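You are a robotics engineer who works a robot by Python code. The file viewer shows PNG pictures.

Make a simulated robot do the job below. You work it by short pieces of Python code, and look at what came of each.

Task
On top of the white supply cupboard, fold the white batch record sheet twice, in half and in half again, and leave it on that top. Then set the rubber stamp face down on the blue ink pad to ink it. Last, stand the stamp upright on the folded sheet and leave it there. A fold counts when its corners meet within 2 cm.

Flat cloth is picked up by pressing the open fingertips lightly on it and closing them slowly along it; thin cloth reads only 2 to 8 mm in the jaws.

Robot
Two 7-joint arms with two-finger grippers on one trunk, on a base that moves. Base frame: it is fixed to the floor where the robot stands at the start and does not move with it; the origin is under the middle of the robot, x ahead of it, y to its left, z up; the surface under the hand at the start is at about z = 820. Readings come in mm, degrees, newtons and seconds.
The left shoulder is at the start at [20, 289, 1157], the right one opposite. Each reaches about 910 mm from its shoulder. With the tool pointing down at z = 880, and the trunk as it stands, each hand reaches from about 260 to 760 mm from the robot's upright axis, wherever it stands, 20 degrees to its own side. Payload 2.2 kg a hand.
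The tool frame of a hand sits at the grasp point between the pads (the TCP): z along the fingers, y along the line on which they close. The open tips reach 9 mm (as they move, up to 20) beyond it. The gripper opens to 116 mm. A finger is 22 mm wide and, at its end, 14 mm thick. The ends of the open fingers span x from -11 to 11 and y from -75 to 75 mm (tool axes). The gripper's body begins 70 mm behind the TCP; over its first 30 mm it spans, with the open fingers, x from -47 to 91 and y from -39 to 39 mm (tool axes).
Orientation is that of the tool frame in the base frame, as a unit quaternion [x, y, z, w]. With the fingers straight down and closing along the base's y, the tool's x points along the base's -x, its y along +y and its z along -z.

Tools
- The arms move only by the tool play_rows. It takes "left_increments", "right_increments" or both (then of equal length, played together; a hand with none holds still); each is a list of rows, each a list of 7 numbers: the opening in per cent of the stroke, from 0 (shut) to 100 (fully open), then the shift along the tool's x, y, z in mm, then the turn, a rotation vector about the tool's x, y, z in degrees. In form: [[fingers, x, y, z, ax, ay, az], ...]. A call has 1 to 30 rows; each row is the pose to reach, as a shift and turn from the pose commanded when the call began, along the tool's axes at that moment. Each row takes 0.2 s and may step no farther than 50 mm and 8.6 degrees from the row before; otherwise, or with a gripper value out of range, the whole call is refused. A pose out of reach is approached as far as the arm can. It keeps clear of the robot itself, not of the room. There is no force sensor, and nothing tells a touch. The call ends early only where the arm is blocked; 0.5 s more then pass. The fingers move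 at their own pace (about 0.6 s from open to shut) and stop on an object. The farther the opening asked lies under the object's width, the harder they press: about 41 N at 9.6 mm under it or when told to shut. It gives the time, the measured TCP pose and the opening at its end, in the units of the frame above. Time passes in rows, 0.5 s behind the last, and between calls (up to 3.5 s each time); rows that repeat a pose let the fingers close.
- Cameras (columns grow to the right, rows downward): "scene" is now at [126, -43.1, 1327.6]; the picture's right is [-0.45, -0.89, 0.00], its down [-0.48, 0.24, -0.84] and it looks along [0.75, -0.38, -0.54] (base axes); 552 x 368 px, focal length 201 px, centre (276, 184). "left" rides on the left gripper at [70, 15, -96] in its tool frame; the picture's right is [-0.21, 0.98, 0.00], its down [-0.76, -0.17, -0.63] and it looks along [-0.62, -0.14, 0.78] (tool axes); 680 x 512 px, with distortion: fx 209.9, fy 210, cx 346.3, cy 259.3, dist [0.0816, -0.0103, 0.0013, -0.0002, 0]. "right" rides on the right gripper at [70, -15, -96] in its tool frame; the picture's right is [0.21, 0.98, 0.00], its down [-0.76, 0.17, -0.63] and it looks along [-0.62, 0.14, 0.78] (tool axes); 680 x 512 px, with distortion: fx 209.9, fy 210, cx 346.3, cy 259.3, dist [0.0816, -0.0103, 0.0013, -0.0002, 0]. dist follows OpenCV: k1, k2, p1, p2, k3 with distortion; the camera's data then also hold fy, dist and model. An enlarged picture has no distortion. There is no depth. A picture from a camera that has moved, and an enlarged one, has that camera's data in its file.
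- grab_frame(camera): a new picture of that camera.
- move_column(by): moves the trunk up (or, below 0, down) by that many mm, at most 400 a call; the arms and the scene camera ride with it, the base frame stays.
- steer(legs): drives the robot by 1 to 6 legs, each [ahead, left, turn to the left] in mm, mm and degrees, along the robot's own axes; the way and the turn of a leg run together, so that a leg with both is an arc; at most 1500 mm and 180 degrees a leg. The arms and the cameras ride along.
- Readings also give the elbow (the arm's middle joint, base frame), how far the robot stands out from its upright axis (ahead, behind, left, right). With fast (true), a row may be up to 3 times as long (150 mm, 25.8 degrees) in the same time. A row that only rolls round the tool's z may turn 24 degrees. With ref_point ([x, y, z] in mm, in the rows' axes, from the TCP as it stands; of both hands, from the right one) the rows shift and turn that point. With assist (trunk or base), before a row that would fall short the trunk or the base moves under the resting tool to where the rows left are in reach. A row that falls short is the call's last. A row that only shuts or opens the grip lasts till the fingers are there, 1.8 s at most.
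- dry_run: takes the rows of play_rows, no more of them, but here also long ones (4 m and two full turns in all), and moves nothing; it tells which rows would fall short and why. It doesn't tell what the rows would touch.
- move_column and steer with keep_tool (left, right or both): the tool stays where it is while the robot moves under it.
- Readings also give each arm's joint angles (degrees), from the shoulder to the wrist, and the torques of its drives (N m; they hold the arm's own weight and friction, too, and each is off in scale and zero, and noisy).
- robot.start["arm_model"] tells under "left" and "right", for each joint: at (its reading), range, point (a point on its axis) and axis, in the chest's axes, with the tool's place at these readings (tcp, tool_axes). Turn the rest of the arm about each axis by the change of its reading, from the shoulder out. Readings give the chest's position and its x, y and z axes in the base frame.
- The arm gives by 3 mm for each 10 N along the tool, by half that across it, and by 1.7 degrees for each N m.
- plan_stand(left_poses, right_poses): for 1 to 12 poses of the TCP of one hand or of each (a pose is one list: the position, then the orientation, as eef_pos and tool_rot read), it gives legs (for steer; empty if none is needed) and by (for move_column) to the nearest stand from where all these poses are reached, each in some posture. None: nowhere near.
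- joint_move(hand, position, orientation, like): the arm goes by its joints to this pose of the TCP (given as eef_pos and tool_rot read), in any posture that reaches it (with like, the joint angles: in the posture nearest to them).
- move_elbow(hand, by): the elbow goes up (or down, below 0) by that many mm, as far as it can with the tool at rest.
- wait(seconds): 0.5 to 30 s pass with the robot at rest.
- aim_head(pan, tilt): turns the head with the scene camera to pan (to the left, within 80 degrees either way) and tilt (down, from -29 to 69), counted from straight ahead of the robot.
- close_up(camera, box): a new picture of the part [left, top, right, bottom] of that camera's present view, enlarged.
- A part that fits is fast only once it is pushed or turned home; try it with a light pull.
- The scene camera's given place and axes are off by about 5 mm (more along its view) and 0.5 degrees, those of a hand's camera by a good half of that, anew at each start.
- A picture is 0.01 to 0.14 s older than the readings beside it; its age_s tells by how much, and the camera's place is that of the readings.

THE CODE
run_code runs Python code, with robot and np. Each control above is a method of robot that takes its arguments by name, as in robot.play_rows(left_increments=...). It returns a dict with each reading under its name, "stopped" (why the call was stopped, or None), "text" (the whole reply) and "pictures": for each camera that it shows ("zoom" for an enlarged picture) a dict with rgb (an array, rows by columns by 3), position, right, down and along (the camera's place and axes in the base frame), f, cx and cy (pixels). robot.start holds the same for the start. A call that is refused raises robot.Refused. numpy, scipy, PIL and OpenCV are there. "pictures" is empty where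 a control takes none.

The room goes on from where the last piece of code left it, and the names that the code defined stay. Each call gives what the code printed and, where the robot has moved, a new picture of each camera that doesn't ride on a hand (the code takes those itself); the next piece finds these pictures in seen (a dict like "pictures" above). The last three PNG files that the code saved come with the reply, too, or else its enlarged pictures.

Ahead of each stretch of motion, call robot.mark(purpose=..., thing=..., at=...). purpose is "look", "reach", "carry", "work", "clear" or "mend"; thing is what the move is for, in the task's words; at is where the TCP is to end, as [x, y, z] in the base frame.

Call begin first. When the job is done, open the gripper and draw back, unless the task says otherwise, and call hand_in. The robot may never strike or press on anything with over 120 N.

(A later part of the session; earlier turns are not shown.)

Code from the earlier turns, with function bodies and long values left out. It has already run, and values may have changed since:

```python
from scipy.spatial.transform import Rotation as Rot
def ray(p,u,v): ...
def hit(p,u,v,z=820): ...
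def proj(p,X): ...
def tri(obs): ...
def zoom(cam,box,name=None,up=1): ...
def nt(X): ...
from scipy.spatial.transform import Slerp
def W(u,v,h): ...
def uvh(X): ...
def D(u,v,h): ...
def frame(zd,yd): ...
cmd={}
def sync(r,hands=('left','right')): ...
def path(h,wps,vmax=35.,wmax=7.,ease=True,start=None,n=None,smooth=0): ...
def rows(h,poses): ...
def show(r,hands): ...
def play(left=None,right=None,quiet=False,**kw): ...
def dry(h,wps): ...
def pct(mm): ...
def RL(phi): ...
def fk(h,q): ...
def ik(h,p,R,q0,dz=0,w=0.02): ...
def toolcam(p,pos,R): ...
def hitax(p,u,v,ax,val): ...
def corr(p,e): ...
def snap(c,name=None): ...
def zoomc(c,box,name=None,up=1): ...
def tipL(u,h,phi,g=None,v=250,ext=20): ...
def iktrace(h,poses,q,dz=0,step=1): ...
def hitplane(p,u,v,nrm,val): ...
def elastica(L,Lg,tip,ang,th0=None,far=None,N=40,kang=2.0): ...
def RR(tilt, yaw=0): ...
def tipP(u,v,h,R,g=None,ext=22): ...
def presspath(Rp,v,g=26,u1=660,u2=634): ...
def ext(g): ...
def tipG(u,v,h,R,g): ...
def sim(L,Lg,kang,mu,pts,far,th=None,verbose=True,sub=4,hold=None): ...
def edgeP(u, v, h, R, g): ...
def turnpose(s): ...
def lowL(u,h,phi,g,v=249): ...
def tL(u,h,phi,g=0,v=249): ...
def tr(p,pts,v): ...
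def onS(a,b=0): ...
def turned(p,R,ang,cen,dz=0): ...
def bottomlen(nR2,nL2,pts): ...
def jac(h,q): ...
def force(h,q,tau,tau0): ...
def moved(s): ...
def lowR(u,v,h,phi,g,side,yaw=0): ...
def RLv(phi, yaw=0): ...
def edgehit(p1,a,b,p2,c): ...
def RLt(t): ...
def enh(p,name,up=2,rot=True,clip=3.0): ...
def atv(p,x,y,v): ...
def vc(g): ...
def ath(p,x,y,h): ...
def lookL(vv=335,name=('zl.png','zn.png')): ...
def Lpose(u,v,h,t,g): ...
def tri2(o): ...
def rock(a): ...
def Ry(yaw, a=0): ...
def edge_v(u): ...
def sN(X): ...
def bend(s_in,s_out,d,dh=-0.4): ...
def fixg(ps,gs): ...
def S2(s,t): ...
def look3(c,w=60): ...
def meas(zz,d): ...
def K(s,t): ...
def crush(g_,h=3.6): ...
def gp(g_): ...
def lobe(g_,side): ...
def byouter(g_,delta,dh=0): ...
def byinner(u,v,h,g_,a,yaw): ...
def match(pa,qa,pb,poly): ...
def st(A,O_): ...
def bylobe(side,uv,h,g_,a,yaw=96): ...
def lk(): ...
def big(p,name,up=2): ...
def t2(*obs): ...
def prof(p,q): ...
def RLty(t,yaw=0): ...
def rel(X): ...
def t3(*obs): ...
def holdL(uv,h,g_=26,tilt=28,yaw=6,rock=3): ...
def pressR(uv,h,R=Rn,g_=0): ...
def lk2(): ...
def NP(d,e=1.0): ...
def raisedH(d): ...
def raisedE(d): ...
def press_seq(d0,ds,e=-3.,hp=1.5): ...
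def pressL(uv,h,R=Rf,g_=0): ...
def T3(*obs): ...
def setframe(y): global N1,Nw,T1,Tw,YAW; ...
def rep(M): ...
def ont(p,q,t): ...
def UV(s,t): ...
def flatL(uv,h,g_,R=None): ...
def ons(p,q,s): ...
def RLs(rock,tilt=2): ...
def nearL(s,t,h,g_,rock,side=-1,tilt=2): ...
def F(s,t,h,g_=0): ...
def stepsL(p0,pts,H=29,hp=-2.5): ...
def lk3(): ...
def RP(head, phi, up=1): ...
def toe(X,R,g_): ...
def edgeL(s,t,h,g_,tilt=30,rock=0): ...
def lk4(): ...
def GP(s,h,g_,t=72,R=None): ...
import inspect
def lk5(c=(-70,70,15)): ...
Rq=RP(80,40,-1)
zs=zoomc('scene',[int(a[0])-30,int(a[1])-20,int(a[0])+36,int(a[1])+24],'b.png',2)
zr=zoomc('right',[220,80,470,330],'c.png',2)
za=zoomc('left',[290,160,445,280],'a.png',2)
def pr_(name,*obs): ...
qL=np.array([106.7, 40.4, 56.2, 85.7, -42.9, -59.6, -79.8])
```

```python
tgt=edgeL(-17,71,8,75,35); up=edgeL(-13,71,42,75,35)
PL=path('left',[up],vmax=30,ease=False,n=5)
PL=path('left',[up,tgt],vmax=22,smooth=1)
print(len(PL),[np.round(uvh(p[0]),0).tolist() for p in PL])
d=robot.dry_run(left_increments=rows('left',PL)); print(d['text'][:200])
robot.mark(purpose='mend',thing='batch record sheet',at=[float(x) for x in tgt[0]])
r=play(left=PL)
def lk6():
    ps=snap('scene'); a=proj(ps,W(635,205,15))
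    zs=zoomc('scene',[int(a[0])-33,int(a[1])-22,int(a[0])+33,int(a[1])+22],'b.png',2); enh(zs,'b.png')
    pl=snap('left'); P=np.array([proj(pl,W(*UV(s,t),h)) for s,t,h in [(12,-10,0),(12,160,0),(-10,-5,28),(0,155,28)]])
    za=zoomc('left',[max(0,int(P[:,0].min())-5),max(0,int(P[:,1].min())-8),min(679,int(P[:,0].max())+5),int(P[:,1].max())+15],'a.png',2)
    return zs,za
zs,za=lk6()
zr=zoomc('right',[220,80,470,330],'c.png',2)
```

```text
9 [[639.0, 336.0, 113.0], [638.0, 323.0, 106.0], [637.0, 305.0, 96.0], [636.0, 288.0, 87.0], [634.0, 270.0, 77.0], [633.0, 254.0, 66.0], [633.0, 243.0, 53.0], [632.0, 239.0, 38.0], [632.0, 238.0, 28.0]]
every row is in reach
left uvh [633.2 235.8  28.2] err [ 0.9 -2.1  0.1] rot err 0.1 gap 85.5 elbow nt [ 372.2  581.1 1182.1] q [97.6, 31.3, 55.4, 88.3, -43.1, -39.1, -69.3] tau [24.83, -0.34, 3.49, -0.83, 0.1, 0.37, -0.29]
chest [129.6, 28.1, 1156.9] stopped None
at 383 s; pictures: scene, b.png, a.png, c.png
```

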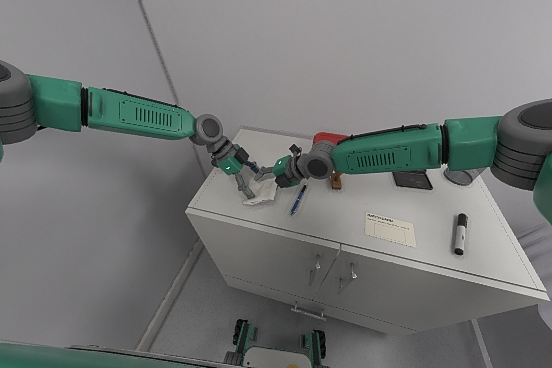

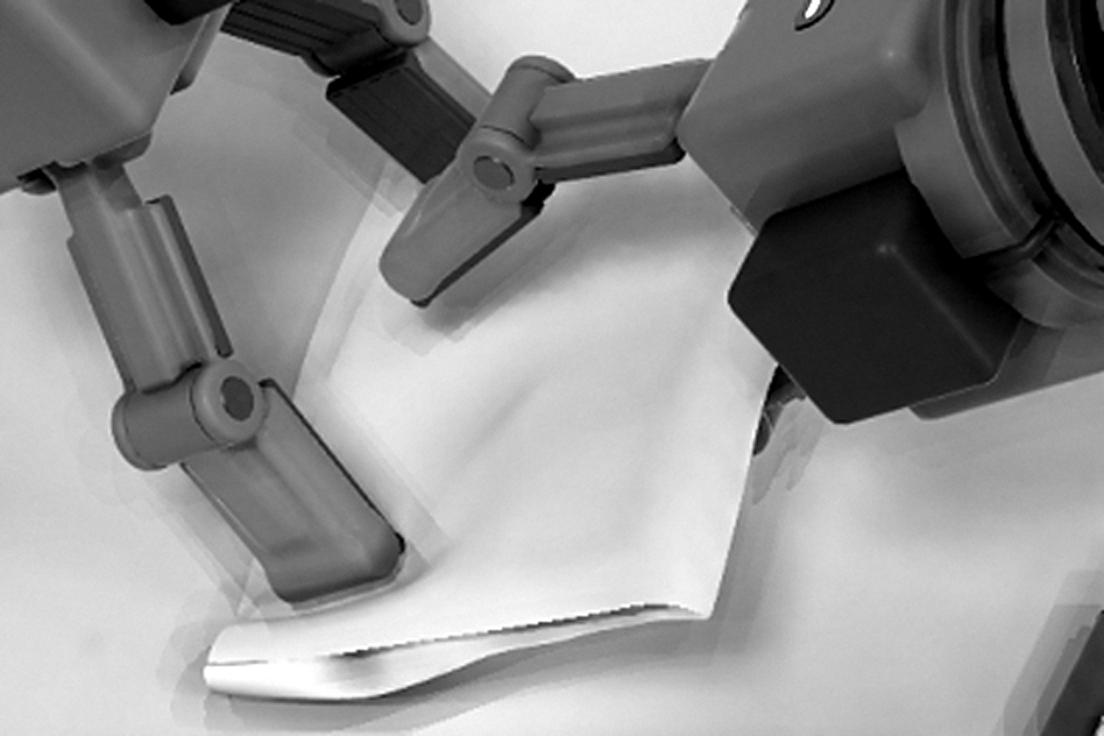

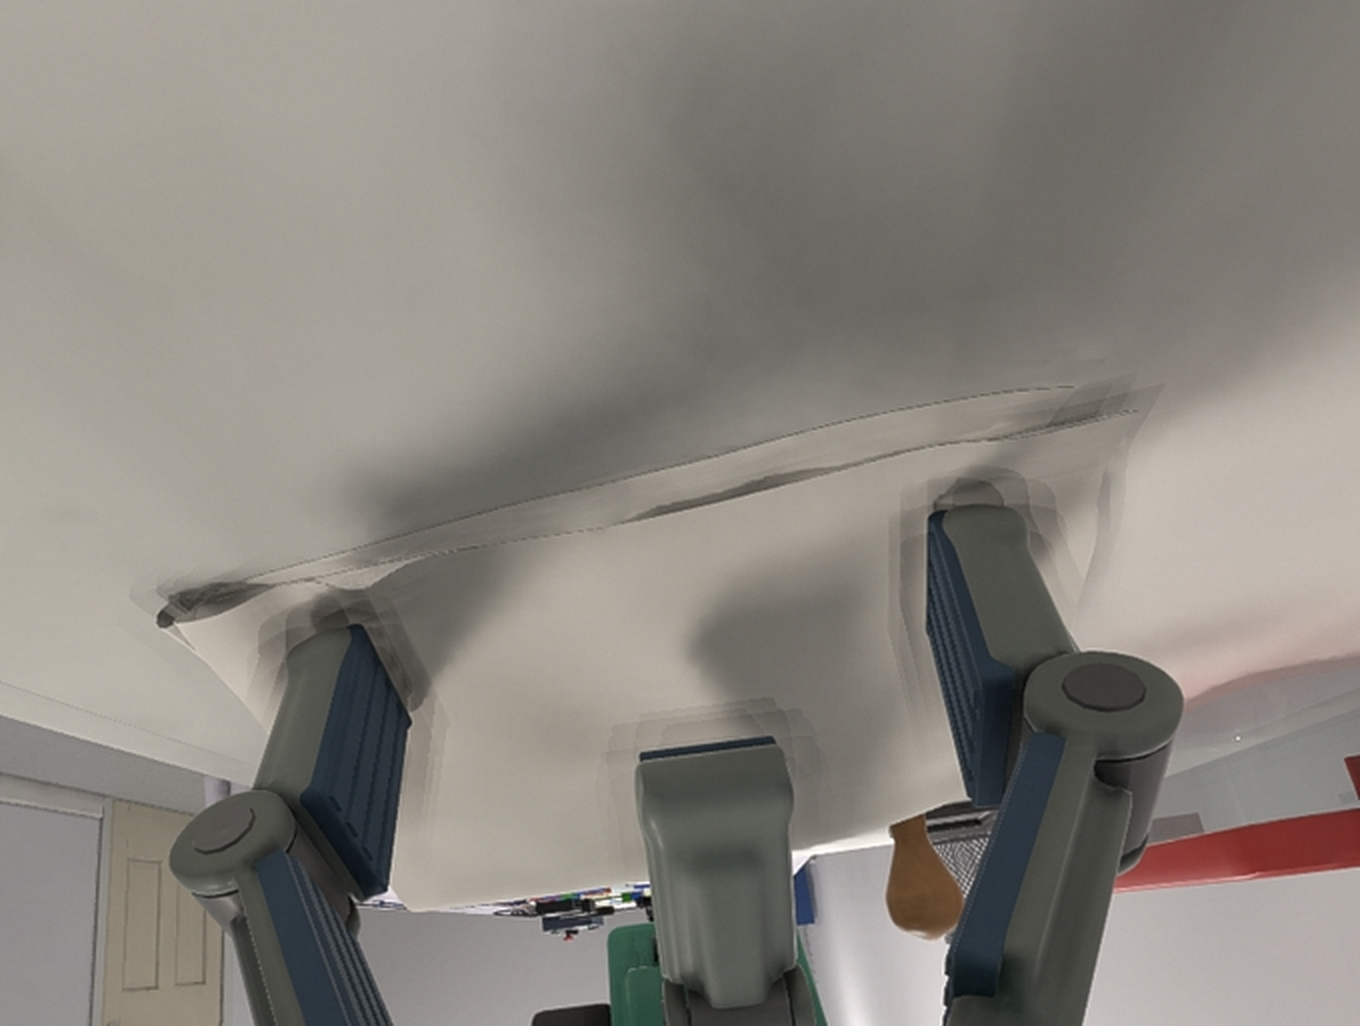

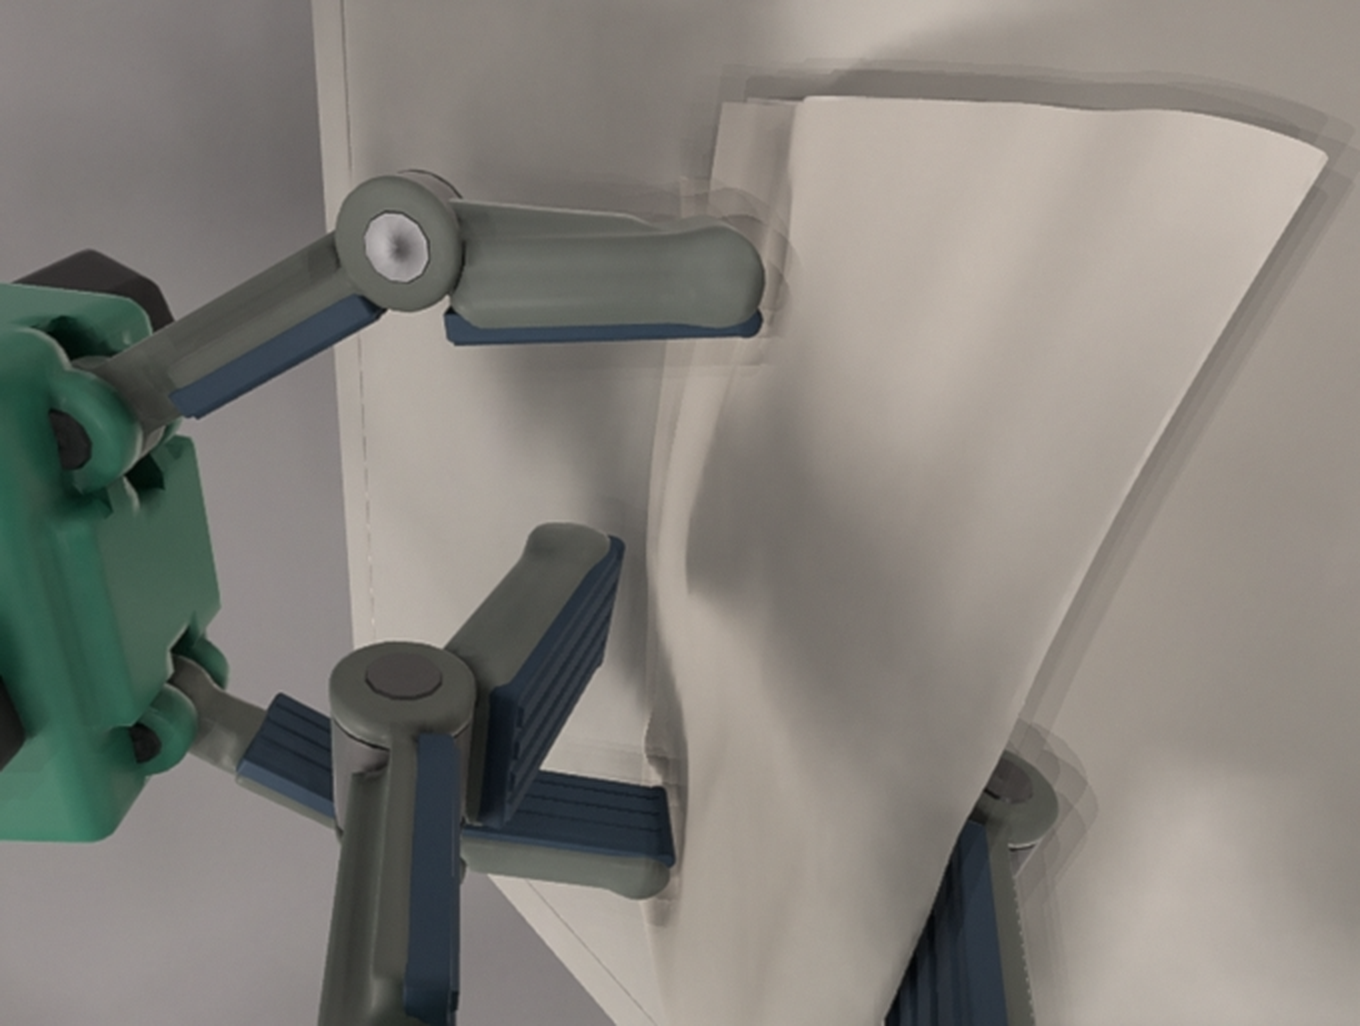

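```python
P=path('right',[toe(W(630,170,26.5),Rq,22),toe(W(625,138,31),Rq,24),toe(W(628,112,62),RP(80,46,-1),32)],vmax=16,wmax=5,smooth=1)
print(len(P))
d=robot.dry_run(right_increments=rows('right',P)); print(d['text'][:200])
robot.mark(purpose='clear',thing='batch record sheet',at=[float(x) for x in P[-1][0]])
r=play(right=P)
zs,za=lk6()
pr=snap('right'); Q=np.array([proj(pr,W(*UV(s,t),h)) for s,t,h in [(-110,-10,0),(-110,160,0),(10,0,30),(10,150,30)]]); print(Q.min(0),Q.max(0))
zr=zoomc('right',[int(Q[:,0].min())-8,int(Q[:,1].min())-8,int(Q[:,0].max())+8,int(Q[:,1].max())+8],'c.png',2)
```

```text
10
every row is in reach
right uvh [625.2  99.   77.2] err [-0.2  1.6 -0.1] rot err 0.1 gap 35.3 elbow nt [ 516.4 -293.8 1188.1] q [97.3, 27.5, 62.0, 101.4, -81.1, -20.9, -99.4] tau [22.36, 0.19, 10.05, -0.86, -0.04, 1.12, 0.1]
chest [130.4, 26.9, 1159.7] stopped None
[257.5  65.4] [395.1 272.6]
at 386 s; pictures: scene, b.png, a.png, c.png
```

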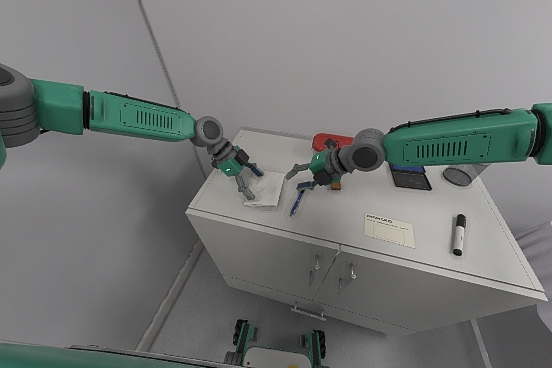

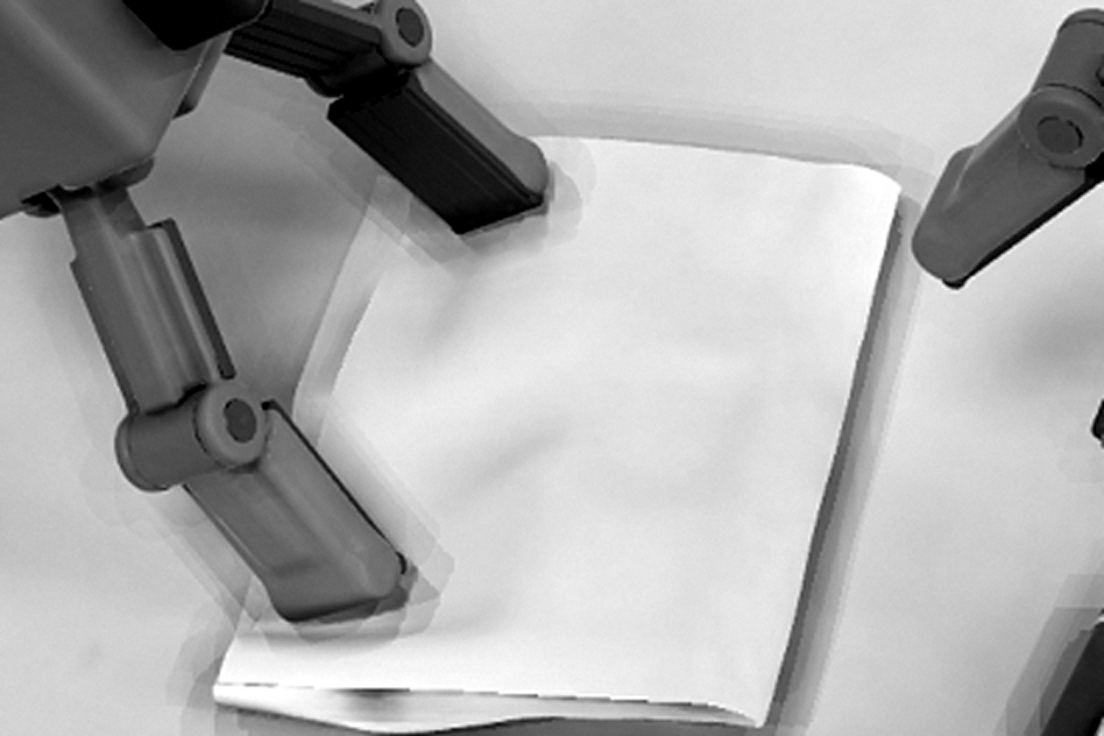

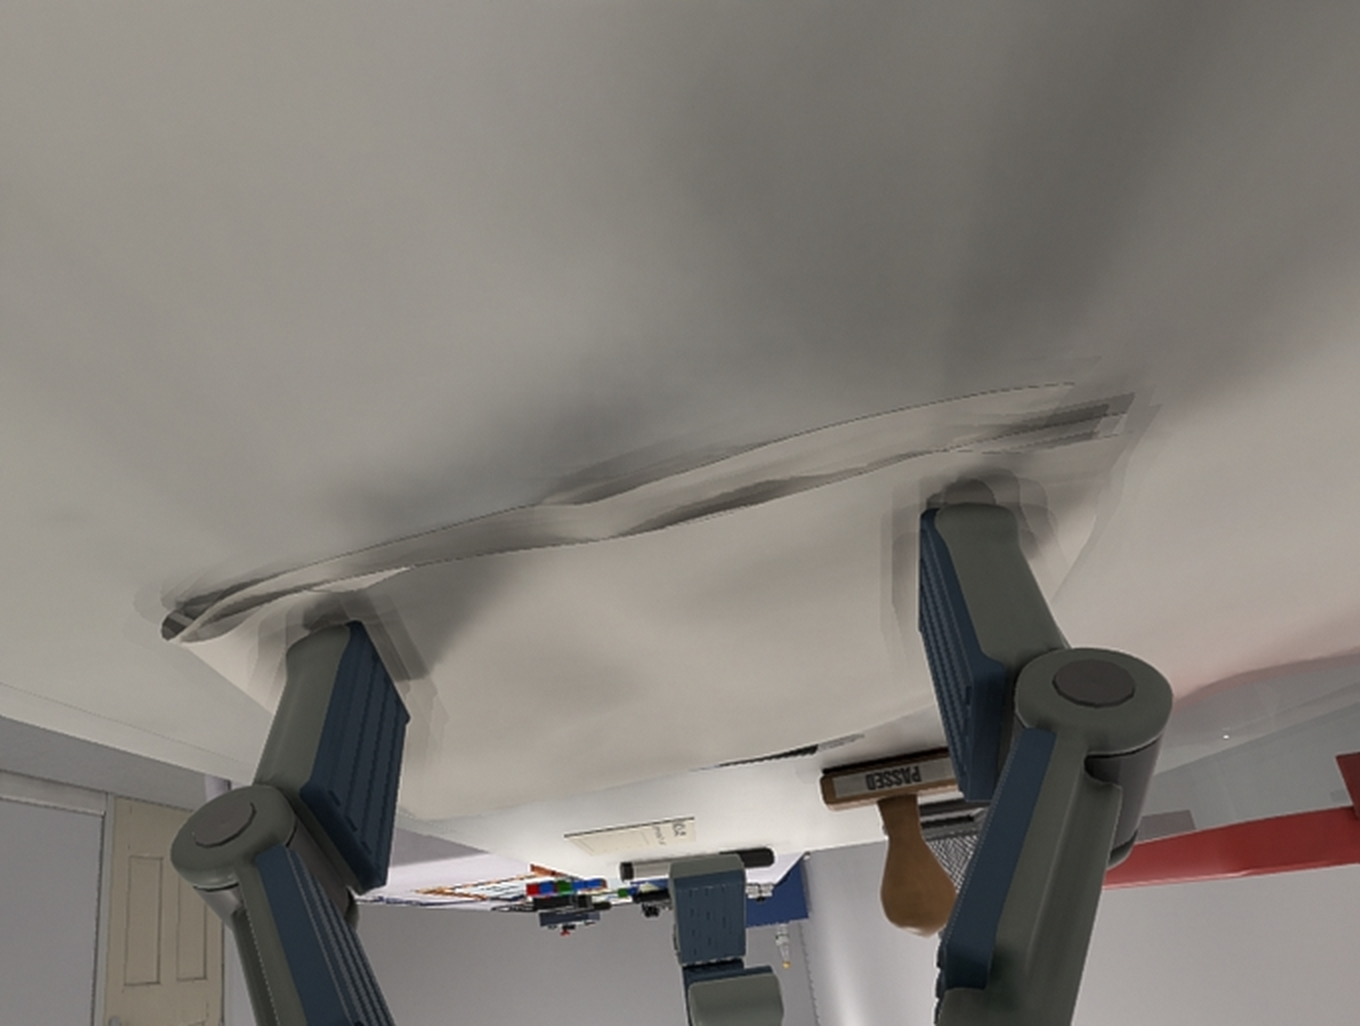

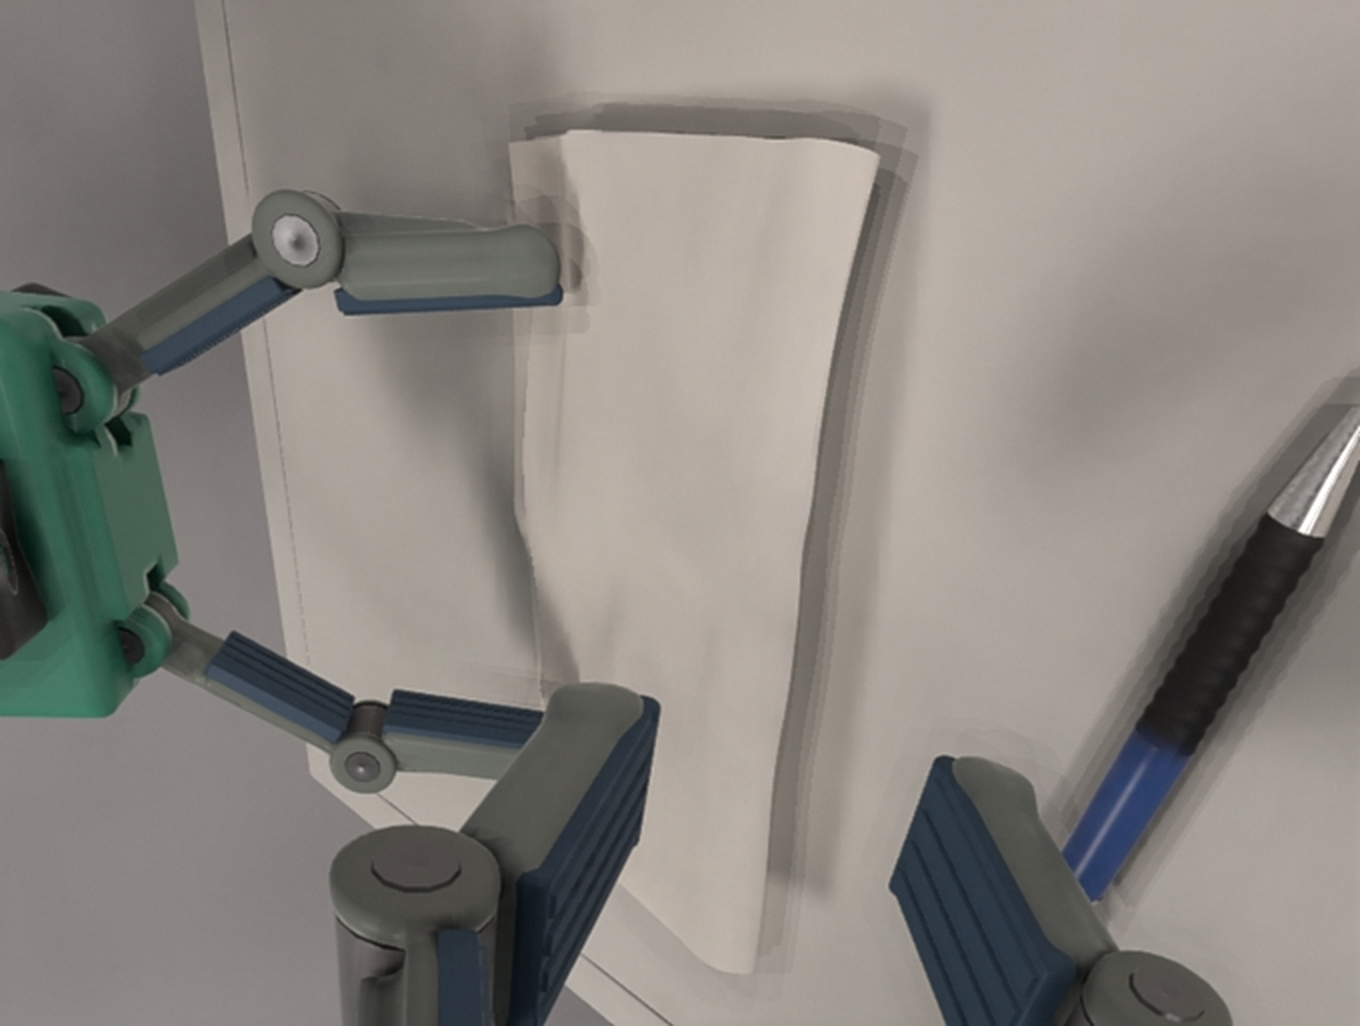

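```python
Xc=W(699,246,7)
pl=snap('left'); a=proj(pl,Xc); print(a)
za=zoomc('left',[int(a[0])-24,int(a[1])-18,int(a[0])+24,int(a[1])+18],'a.png',2); enh(za,'a.png')
pr=snap('right'); a=proj(pr,Xc); print(a)
zr=zoomc('right',[int(a[0])-24,int(a[1])-18,int(a[0])+24,int(a[1])+18],'c.png',2); enh(zr,'c.png')
a=proj(pl,W(563,246,7))
zb=zoomc('left',[int(a[0])-20,int(a[1])-15,int(a[0])+20,int(a[1])+15],'b.png',2); enh(zb,'b.png')
```

```text
[472.2 186.3]
[291.4  98.4]
at 386 s; pictures: a.png, c.png, b.png
```

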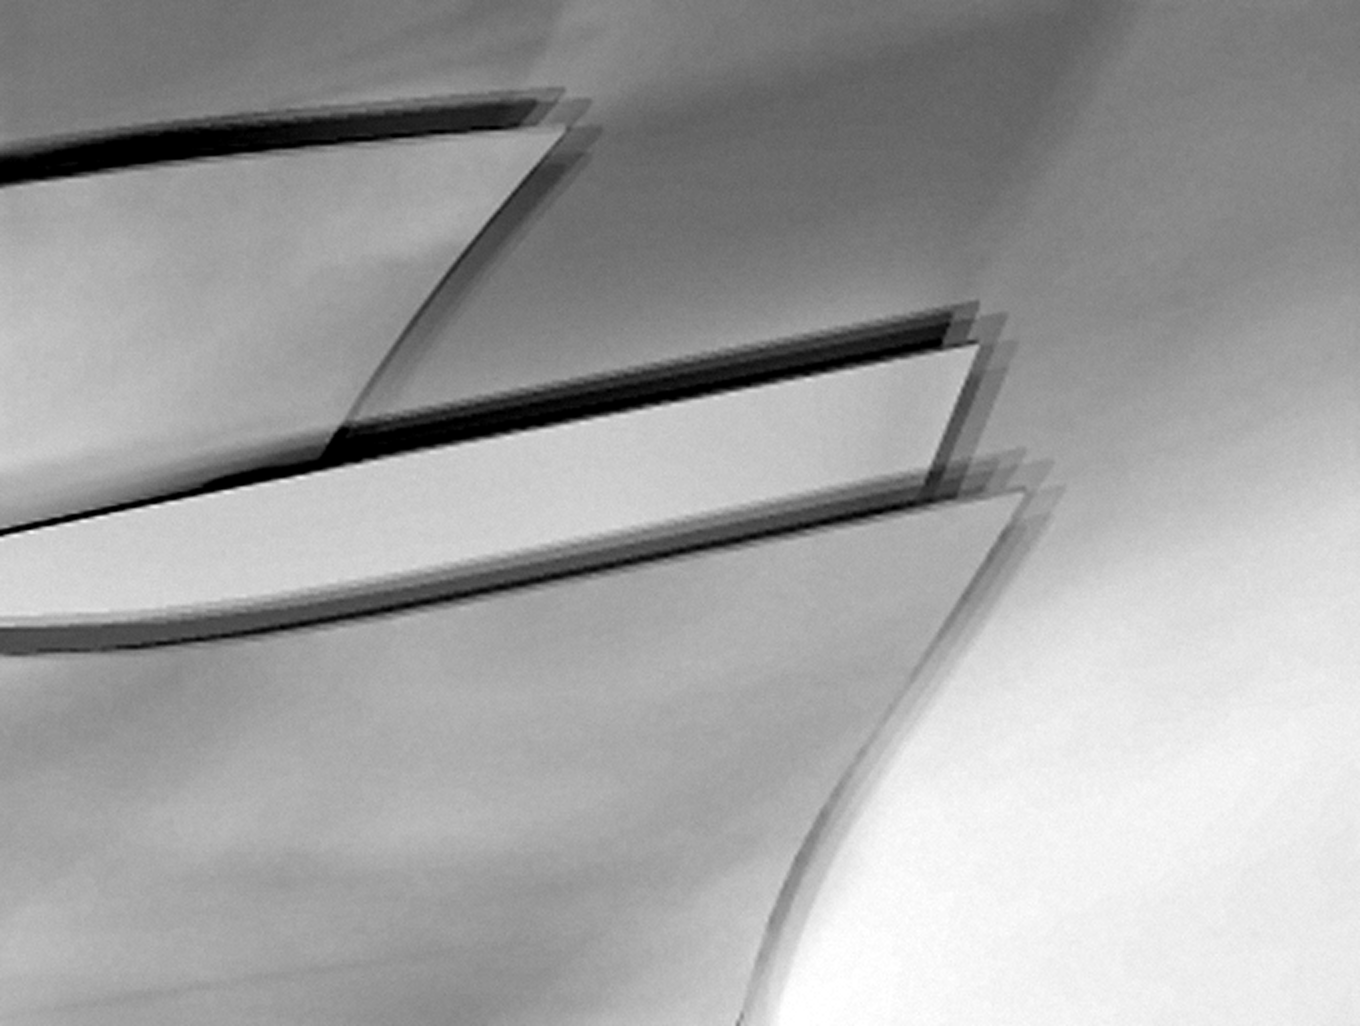

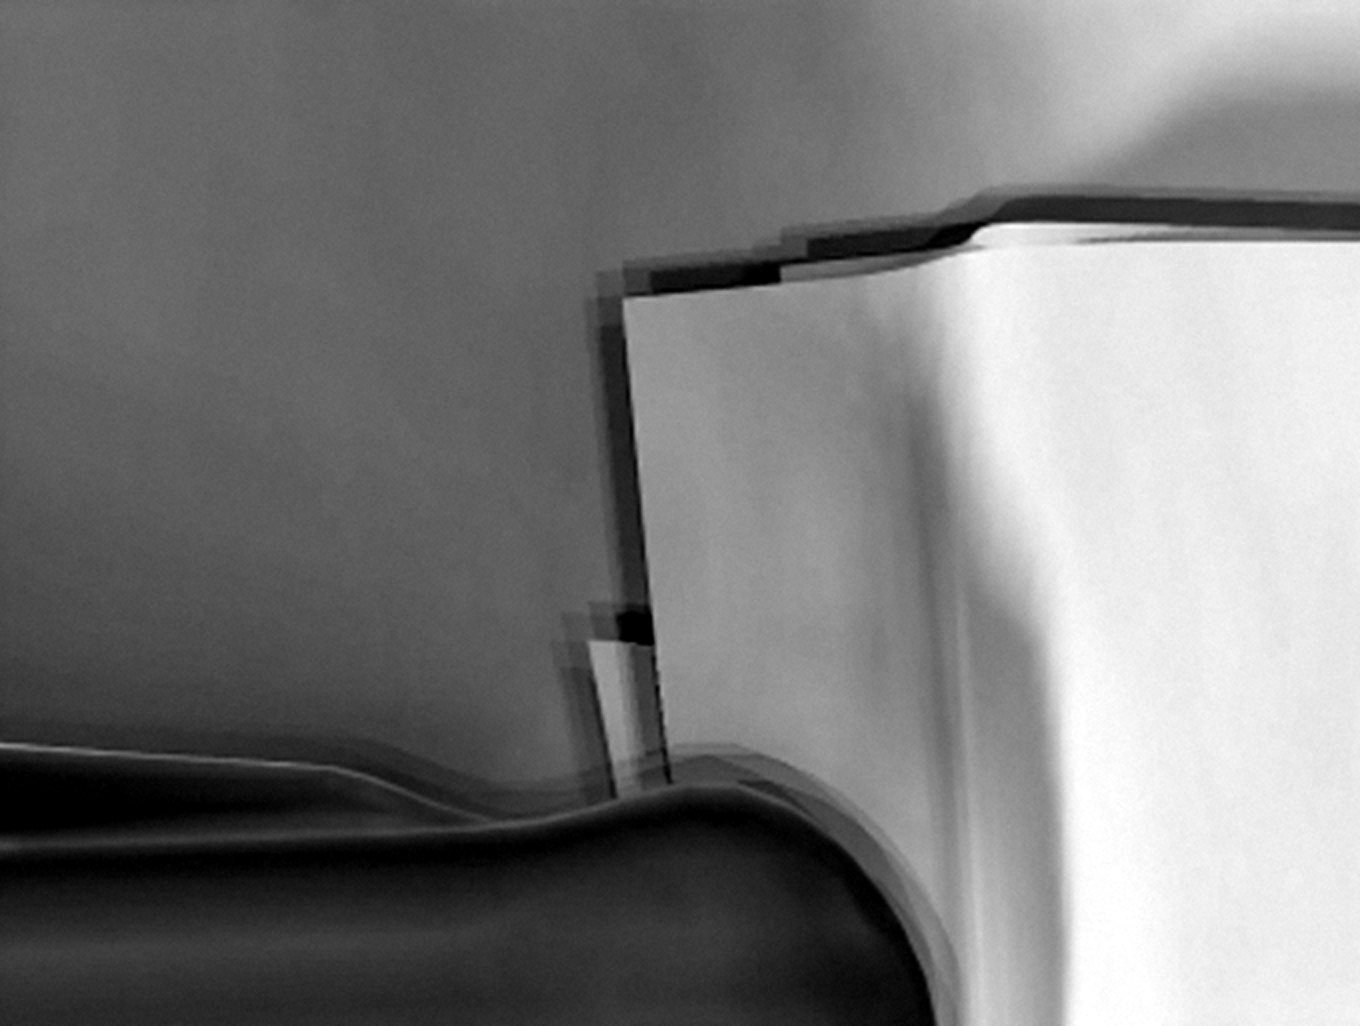

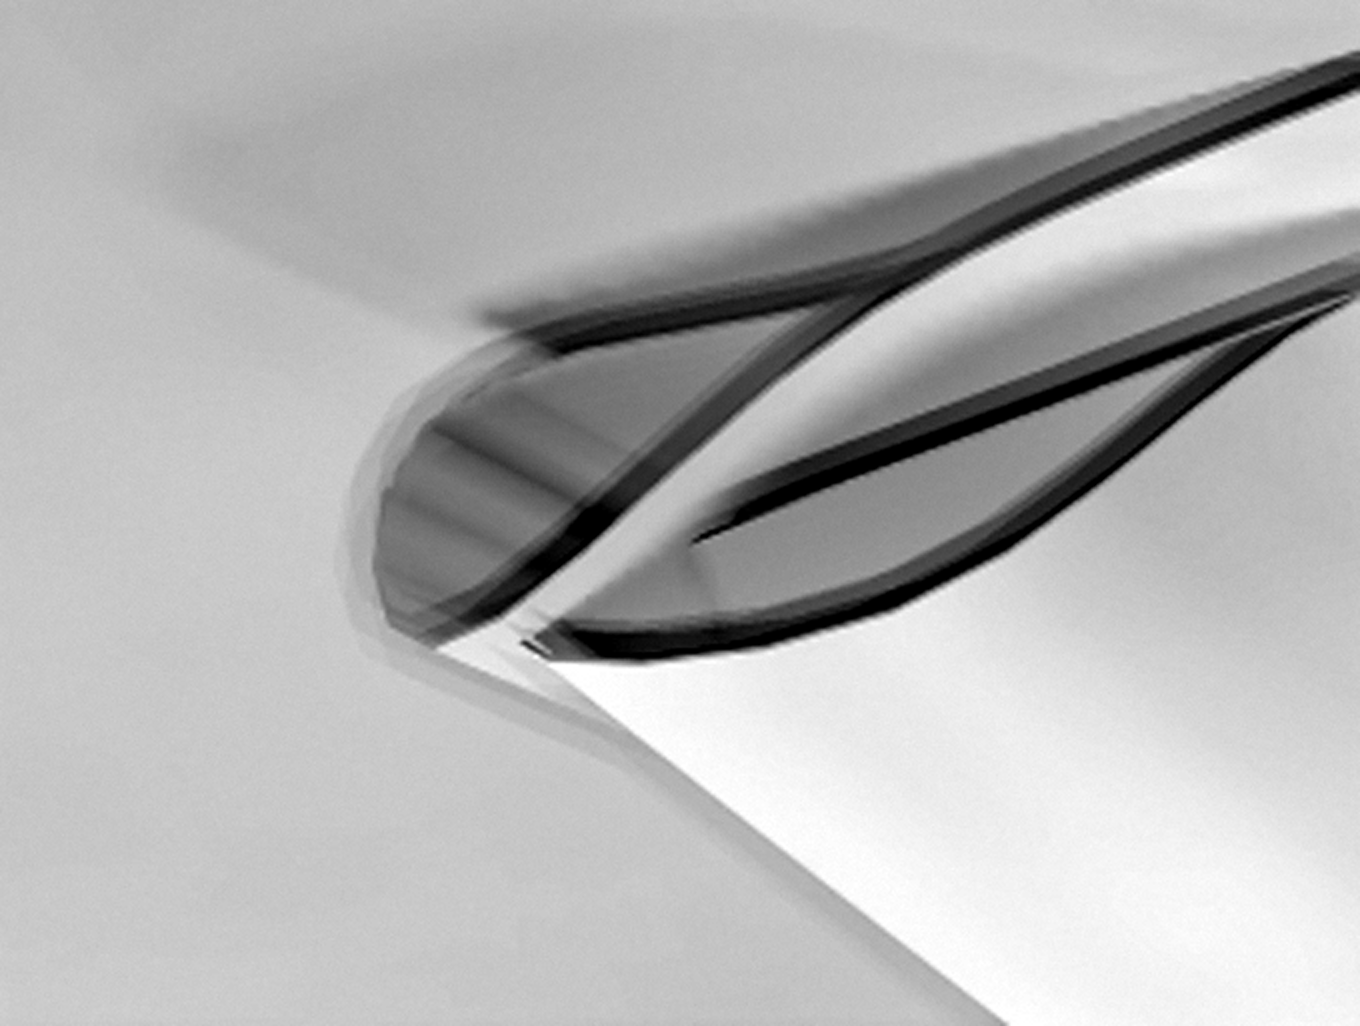

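```python
L1=pr_('L1 top',(za,(1027,488)),(zr,(623,298)))
L2=pr_('L2',(za,(979,342)),(zr,(780,266)))
L3=pr_('L3',(za,(568,126)),(zr,(588,641)))
for a,b,n in ((L1,L2,'12'),(L1,L3,'13'),(L2,L3,'23')): print(n,round(np.linalg.norm(a-b),1))
for h in (8,11,14): print(h,np.round(ath(zb,438/2,650/2,h),1),np.round(ath(zb,552/2,660/2,h),1))
ps=snap('scene'); a=proj(ps,W(635,200,10))
zs=zoomc('scene',[int(a[0])-36,int(a[1])-22,int(a[0])+36,int(a[1])+26],'b.png',2); enh(zs,'b.png')
a=proj(pr,W(700,205,8))
zr2=zoomc('right',[int(a[0])-45,int(a[1])-22,int(a[0])+55,int(a[1])+40],'c.png',2); enh(zr2,'c.png')
```

```text
L1 top [704.2 247.    8.4] [0.5 0.5]
L2 [705.6 244.3   4. ] [0.5 0.5]
L3 [695.2 255.4   4.6] [0.4 0.4]
12 5.3
13 13.0
23 15.2
8 [558.1 246.    8. ] [559.4 244.7   8. ]
11 [563.1 251.8  11. ] [564.3 250.5  11. ]
14 [568.1 257.5  14. ] [569.2 256.3  14. ]
at 386 s; pictures: b.png, c.png
```

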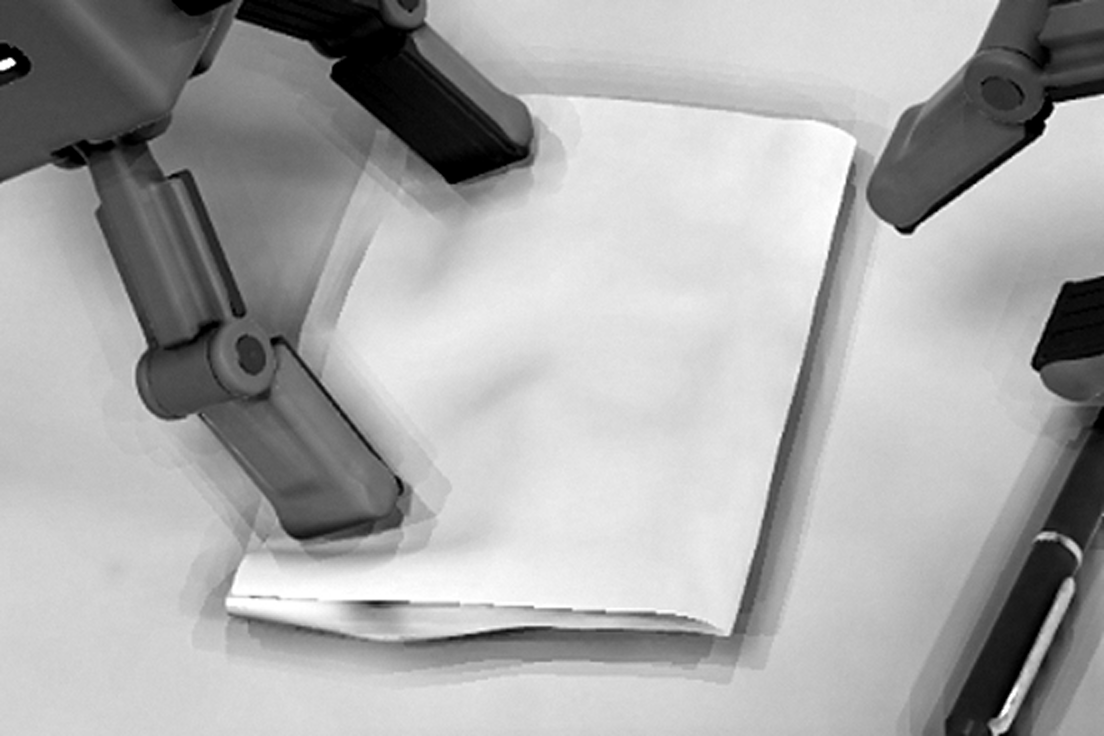

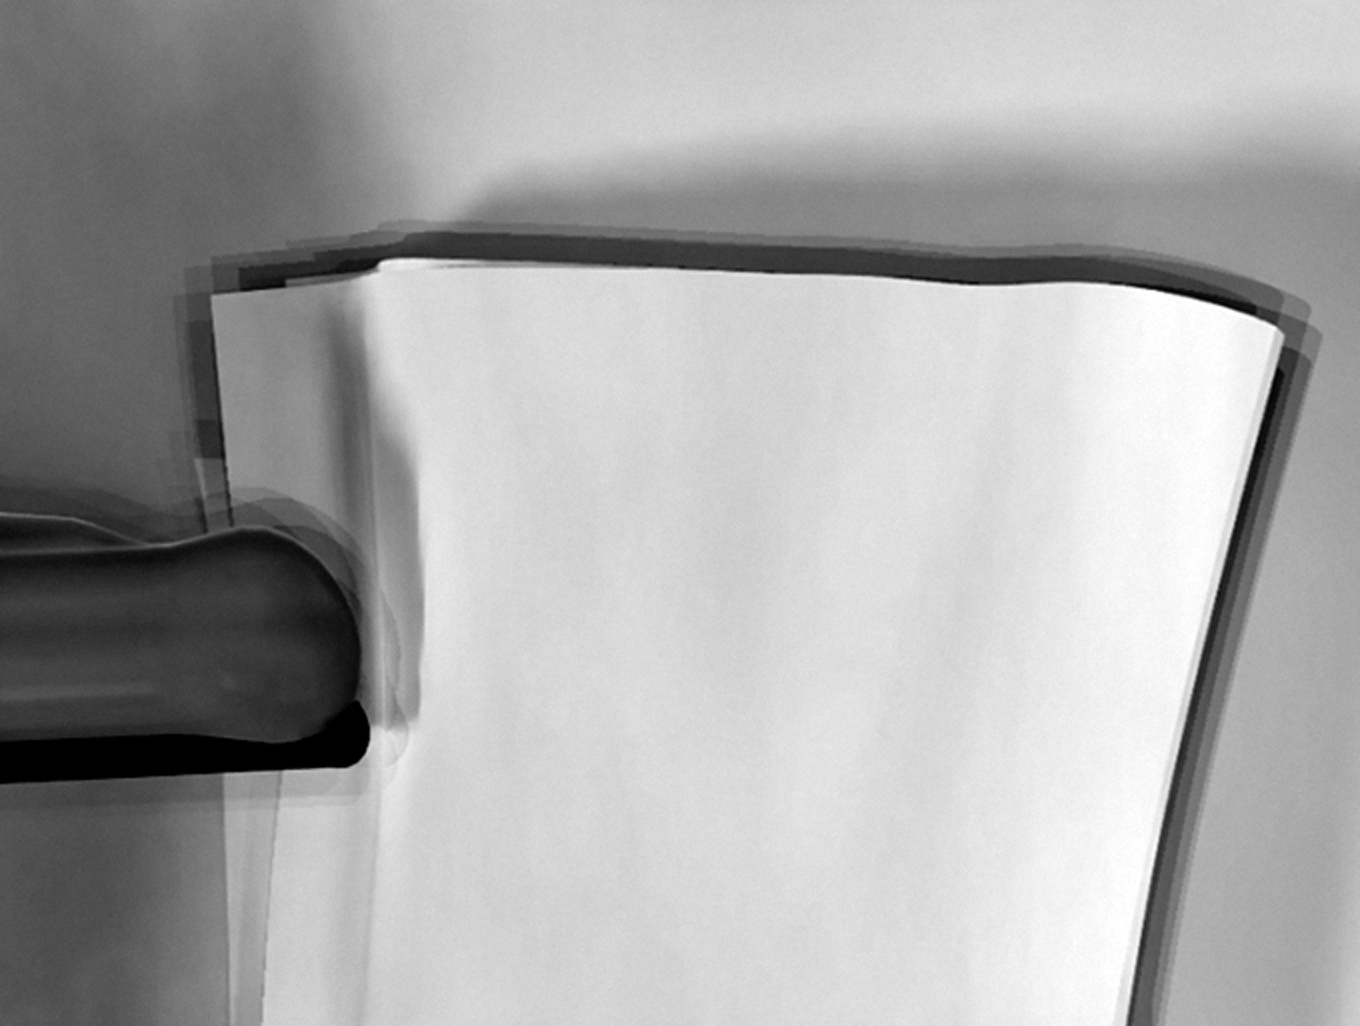

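```python
Rg=RR(30,66.5); SK=W(702,-19.5,57); zt=Rg.apply([0,0,1])
R_now=cmd['right'][1]; sl=Slerp([0,1],Rot.concatenate([R_now,Rg]))
print('turn',np.degrees((R_now.inv()*Rg).magnitude()))
PS=path('right',[(W(640,45,122),sl(0.38),42),(W(668,-35,135),sl(0.8),52),(SK-68*zt,Rg,52),(SK,Rg,52)],vmax=24,wmax=7.5,smooth=2)
def handpts(p,R,g_):
    w=g_*1.16/2; e=ext(g_); pts=[]
    for sy in (-1,1):
        for sx in (-11,0,11):
            for f in np.linspace(0,1,5):
                pts+= [[sx,sy*(w+f*10),e-38*f],[sx,sy*(w+14+f*14),e-38*f]]
            pts+=[[sx,sy*39,-70],[sx,sy*(w+20),-45]]
    for x in (-47,0,45,91):
        for y in (-39,0,39):
            for z in (-70,-100): pts.append([x,y,z])
    return np.array([uvh(p+R.apply(q)) for q in pts])
for i,(p,R,g_) in enumerate(PS):
    H=handpts(p,R,g_)
    dk=np.linalg.norm(H-[702,-19.5,62],axis=1).min()-16
    db=np.linalg.norm(np.maximum(np.abs(H-[702,-19.5,10])-[32,17,10],0),axis=1).min()
    print(i,np.round(uvh(p)),round(g_),'knob',round(dk),'block',round(db),'lowest',round(H[:,2].min()),'maxu',round(H[:,0].max()))
d=robot.dry_run(right_increments=rows('right',PS)); print(d['text'][:200])
iktrace('right',PS,np.array([97.3, 27.5, 62.0, 101.4, -81.1, -20.9, -99.4]),step=4)
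ps=snap('scene'); print(proj(ps,W(702,-19.5,62)))
pl=snap('left'); a=proj(pl,W(702,-19.5,40)); zk=zoomc('left',[int(a[0])-45,int(a[1])-35,int(a[0])+45,int(a[1])+35],'a.png',2)
print('knob centre in left zoom',2*proj(zk,W(702,-19.5,60)),'face',2*proj(zk,W(702,-19.5,1.7)))
```

```text
turn 101.81185488981443
0 [627.  92.  82.] 33 knob 28 block 76 lowest 44 maxu 714
1 [629.  84.  89.] 34 knob 28 block 77 lowest 50 maxu 716
2 [632.  75.  97.] 36 knob 34 block 80 lowest 57 maxu 718
3 [635.  65. 105.] 38 knob 46 block 81 lowest 65 maxu 718
4 [638.  54. 113.] 40 knob 61 block 81 lowest 73 maxu 717
5 [641.  43. 120.] 42 knob 75 block 82 lowest 79 maxu 715
6 [645.  30. 124.] 44 knob 69 block 82 lowest 84 maxu 713
7 [650.  16. 127.] 46 knob 59 block 82 lowest 88 maxu 710
8 [655.   2. 129.] 47 knob 48 block 84 lowest 92 maxu 705
9 [660. -12. 131.] 49 knob 42 block 86 lowest 96 maxu 712
10 [665. -24. 132.] 51 knob 39 block 87 lowest 99 maxu 718
11 [671. -35. 130.] 52 knob 39 block 86 lowest 100 maxu 724
12 [678. -42. 125.] 52 knob 37 block 81 lowest 98 maxu 732
13 [685. -44. 115.] 52 knob 32 block 73 lowest 91 maxu 739
14 [691. -41. 101.] 52 knob 23 block 59 lowest 78 maxu 744
15 [696. -34.  84.] 52 knob 15 block 42 lowest 62 maxu 749
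16 [699. -26.  69.] 52 knob 16 block 26 lowest 46 maxu 753
17 [702. -19.  57.] 52 knob 20 block 14 lowest 34 maxu 756
every row is in reach
0 [ 97.7  28.3  62.3 101.1 -79.6 -21.6 -98.1] 0.0 [ 514.9 -299.5 1187.6]
4 [107.2  30.7  55.8 105.4 -80.8 -20.9 -64.7] 0.0 [ 501.7 -317.  1237. ]
8 [113.2  34.2  51.5 105.9 -74.7 -24.6 -41.6] 0.0 [ 485.4 -340.2 1263.3]
12 [115.2  35.1  48.2 101.4 -65.3 -29.8 -23.5] 0.0 [ 479.8 -347.1 1270.8]
16 [108.5  28.9  47.   93.3 -62.9 -27.3 -16.8] 0.0 [ 503.1 -309.1 1241.7]
17 [107.   27.6  47.   91.8 -63.1 -26.5 -16.8] 0.0 [ 507.4 -300.8 1234. ]
[339.1 170.3]
knob centre in left zoom [743.7 697.1] face [629.3 184. ]
at 386 s; pictures: scene, a.png
```

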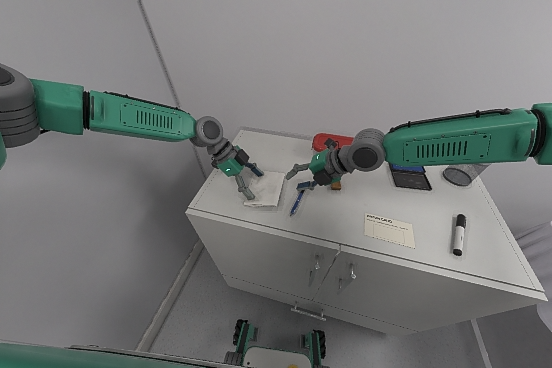

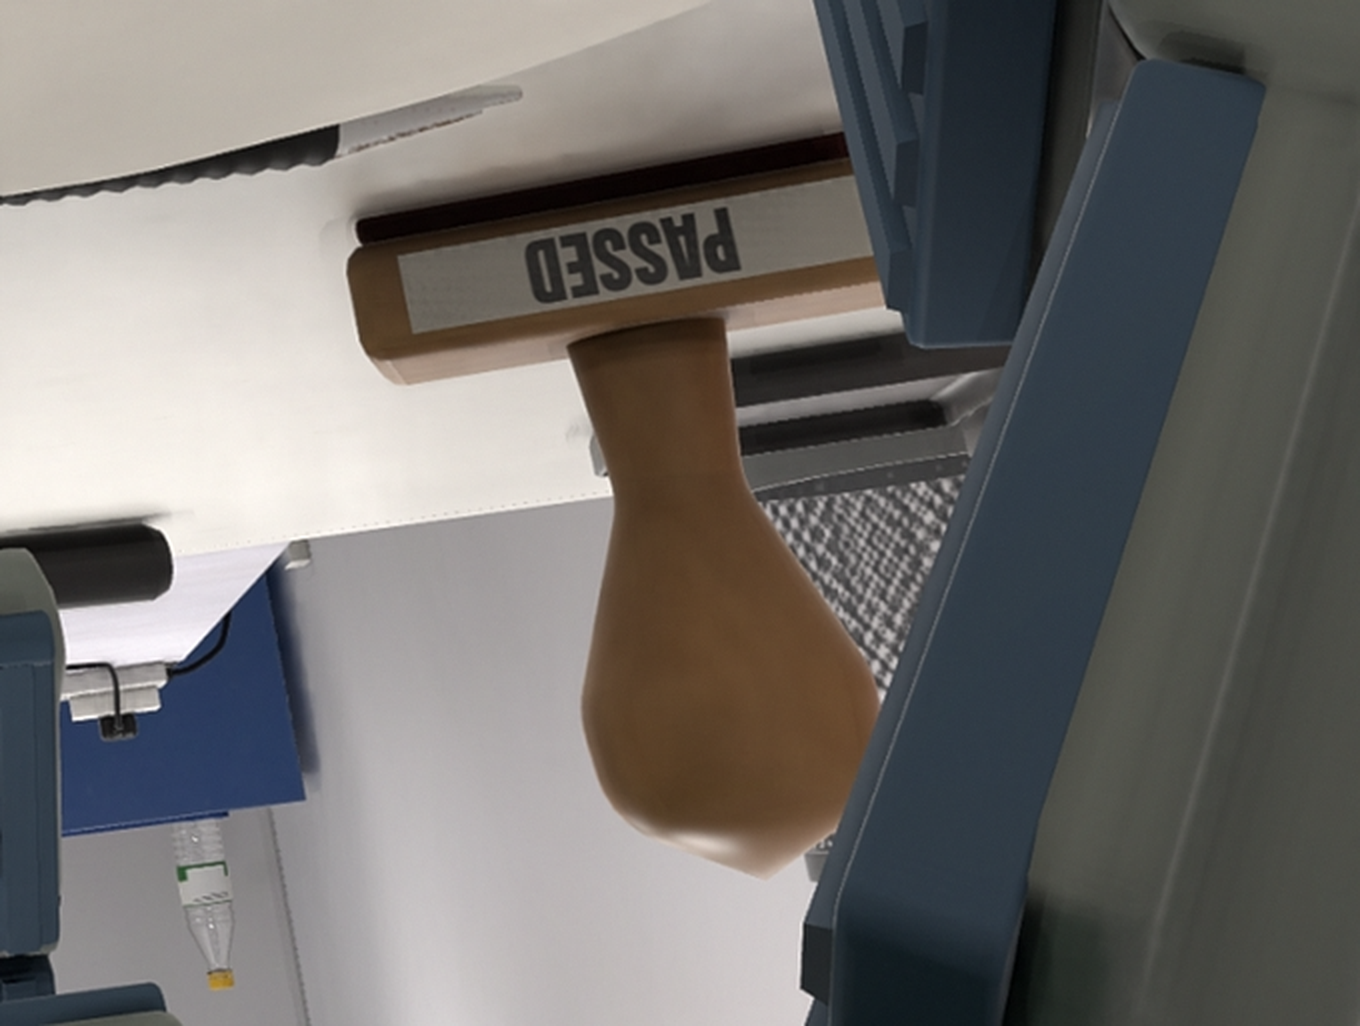

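```python
robot.mark(purpose='reach',thing='rubber stamp',at=[float(x) for x in SK])
r=play(right=PS)
zr=zoomc('right',[240,130,470,330],'c.png',2)
print('TCP in right zoom',2*proj(zr,np.array(r['right_eef_pos']) if 'right_eef_pos' in r else SK))
pl=snap('left'); a=proj(pl,W(702,-19.5,50)); zk=zoomc('left',[int(a[0])-55,int(a[1])-40,int(a[0])+55,int(a[1])+42],'a.png',2)
ps=snap('scene'); a=proj(ps,W(702,-19.5,50)); zs=zoomc('scene',[int(a[0])-33,int(a[1])-22,int(a[0])+33,int(a[1])+22],'b.png',2)
print(r.keys())
```

```text
right uvh [700.6 -19.6  57.8] err [-1.4 -0.1  0.8] rot err 0.1 gap 58.6 elbow nt [ 504.6 -305.5 1236.3] q [106.9, 28.1, 47.2, 92.9, -65.4, -26.2, -14.8] tau [24.15, 0.39, 8.42, -2.36, -0.08, 0.91, 0.16]
chest [130.3, 26.4, 1160.1] stopped None
TCP in right zoom [640.7 611.5]
dict_keys(['stopped', 'text', 'clock', 'left_eef_pos', 'left_tool_rot', 'left_finger_gap', 'left_joint angles', 'left_joint torques', 'left_elbow', 'right_eef_pos', 'right_tool_rot', 'right_finger_gap', 'right_joint angles', 'right_joint torques', 'right_elbow', "right joints allow a turn about the tool's z of", 'trunk travel left (down, up)', 'robot x, y, heading', 'stands out', 'chest position', 'chest axes', 'head pan, tilt', 'pictures'])
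at 390 s; pictures: scene, c.png, a.png, b.png
```

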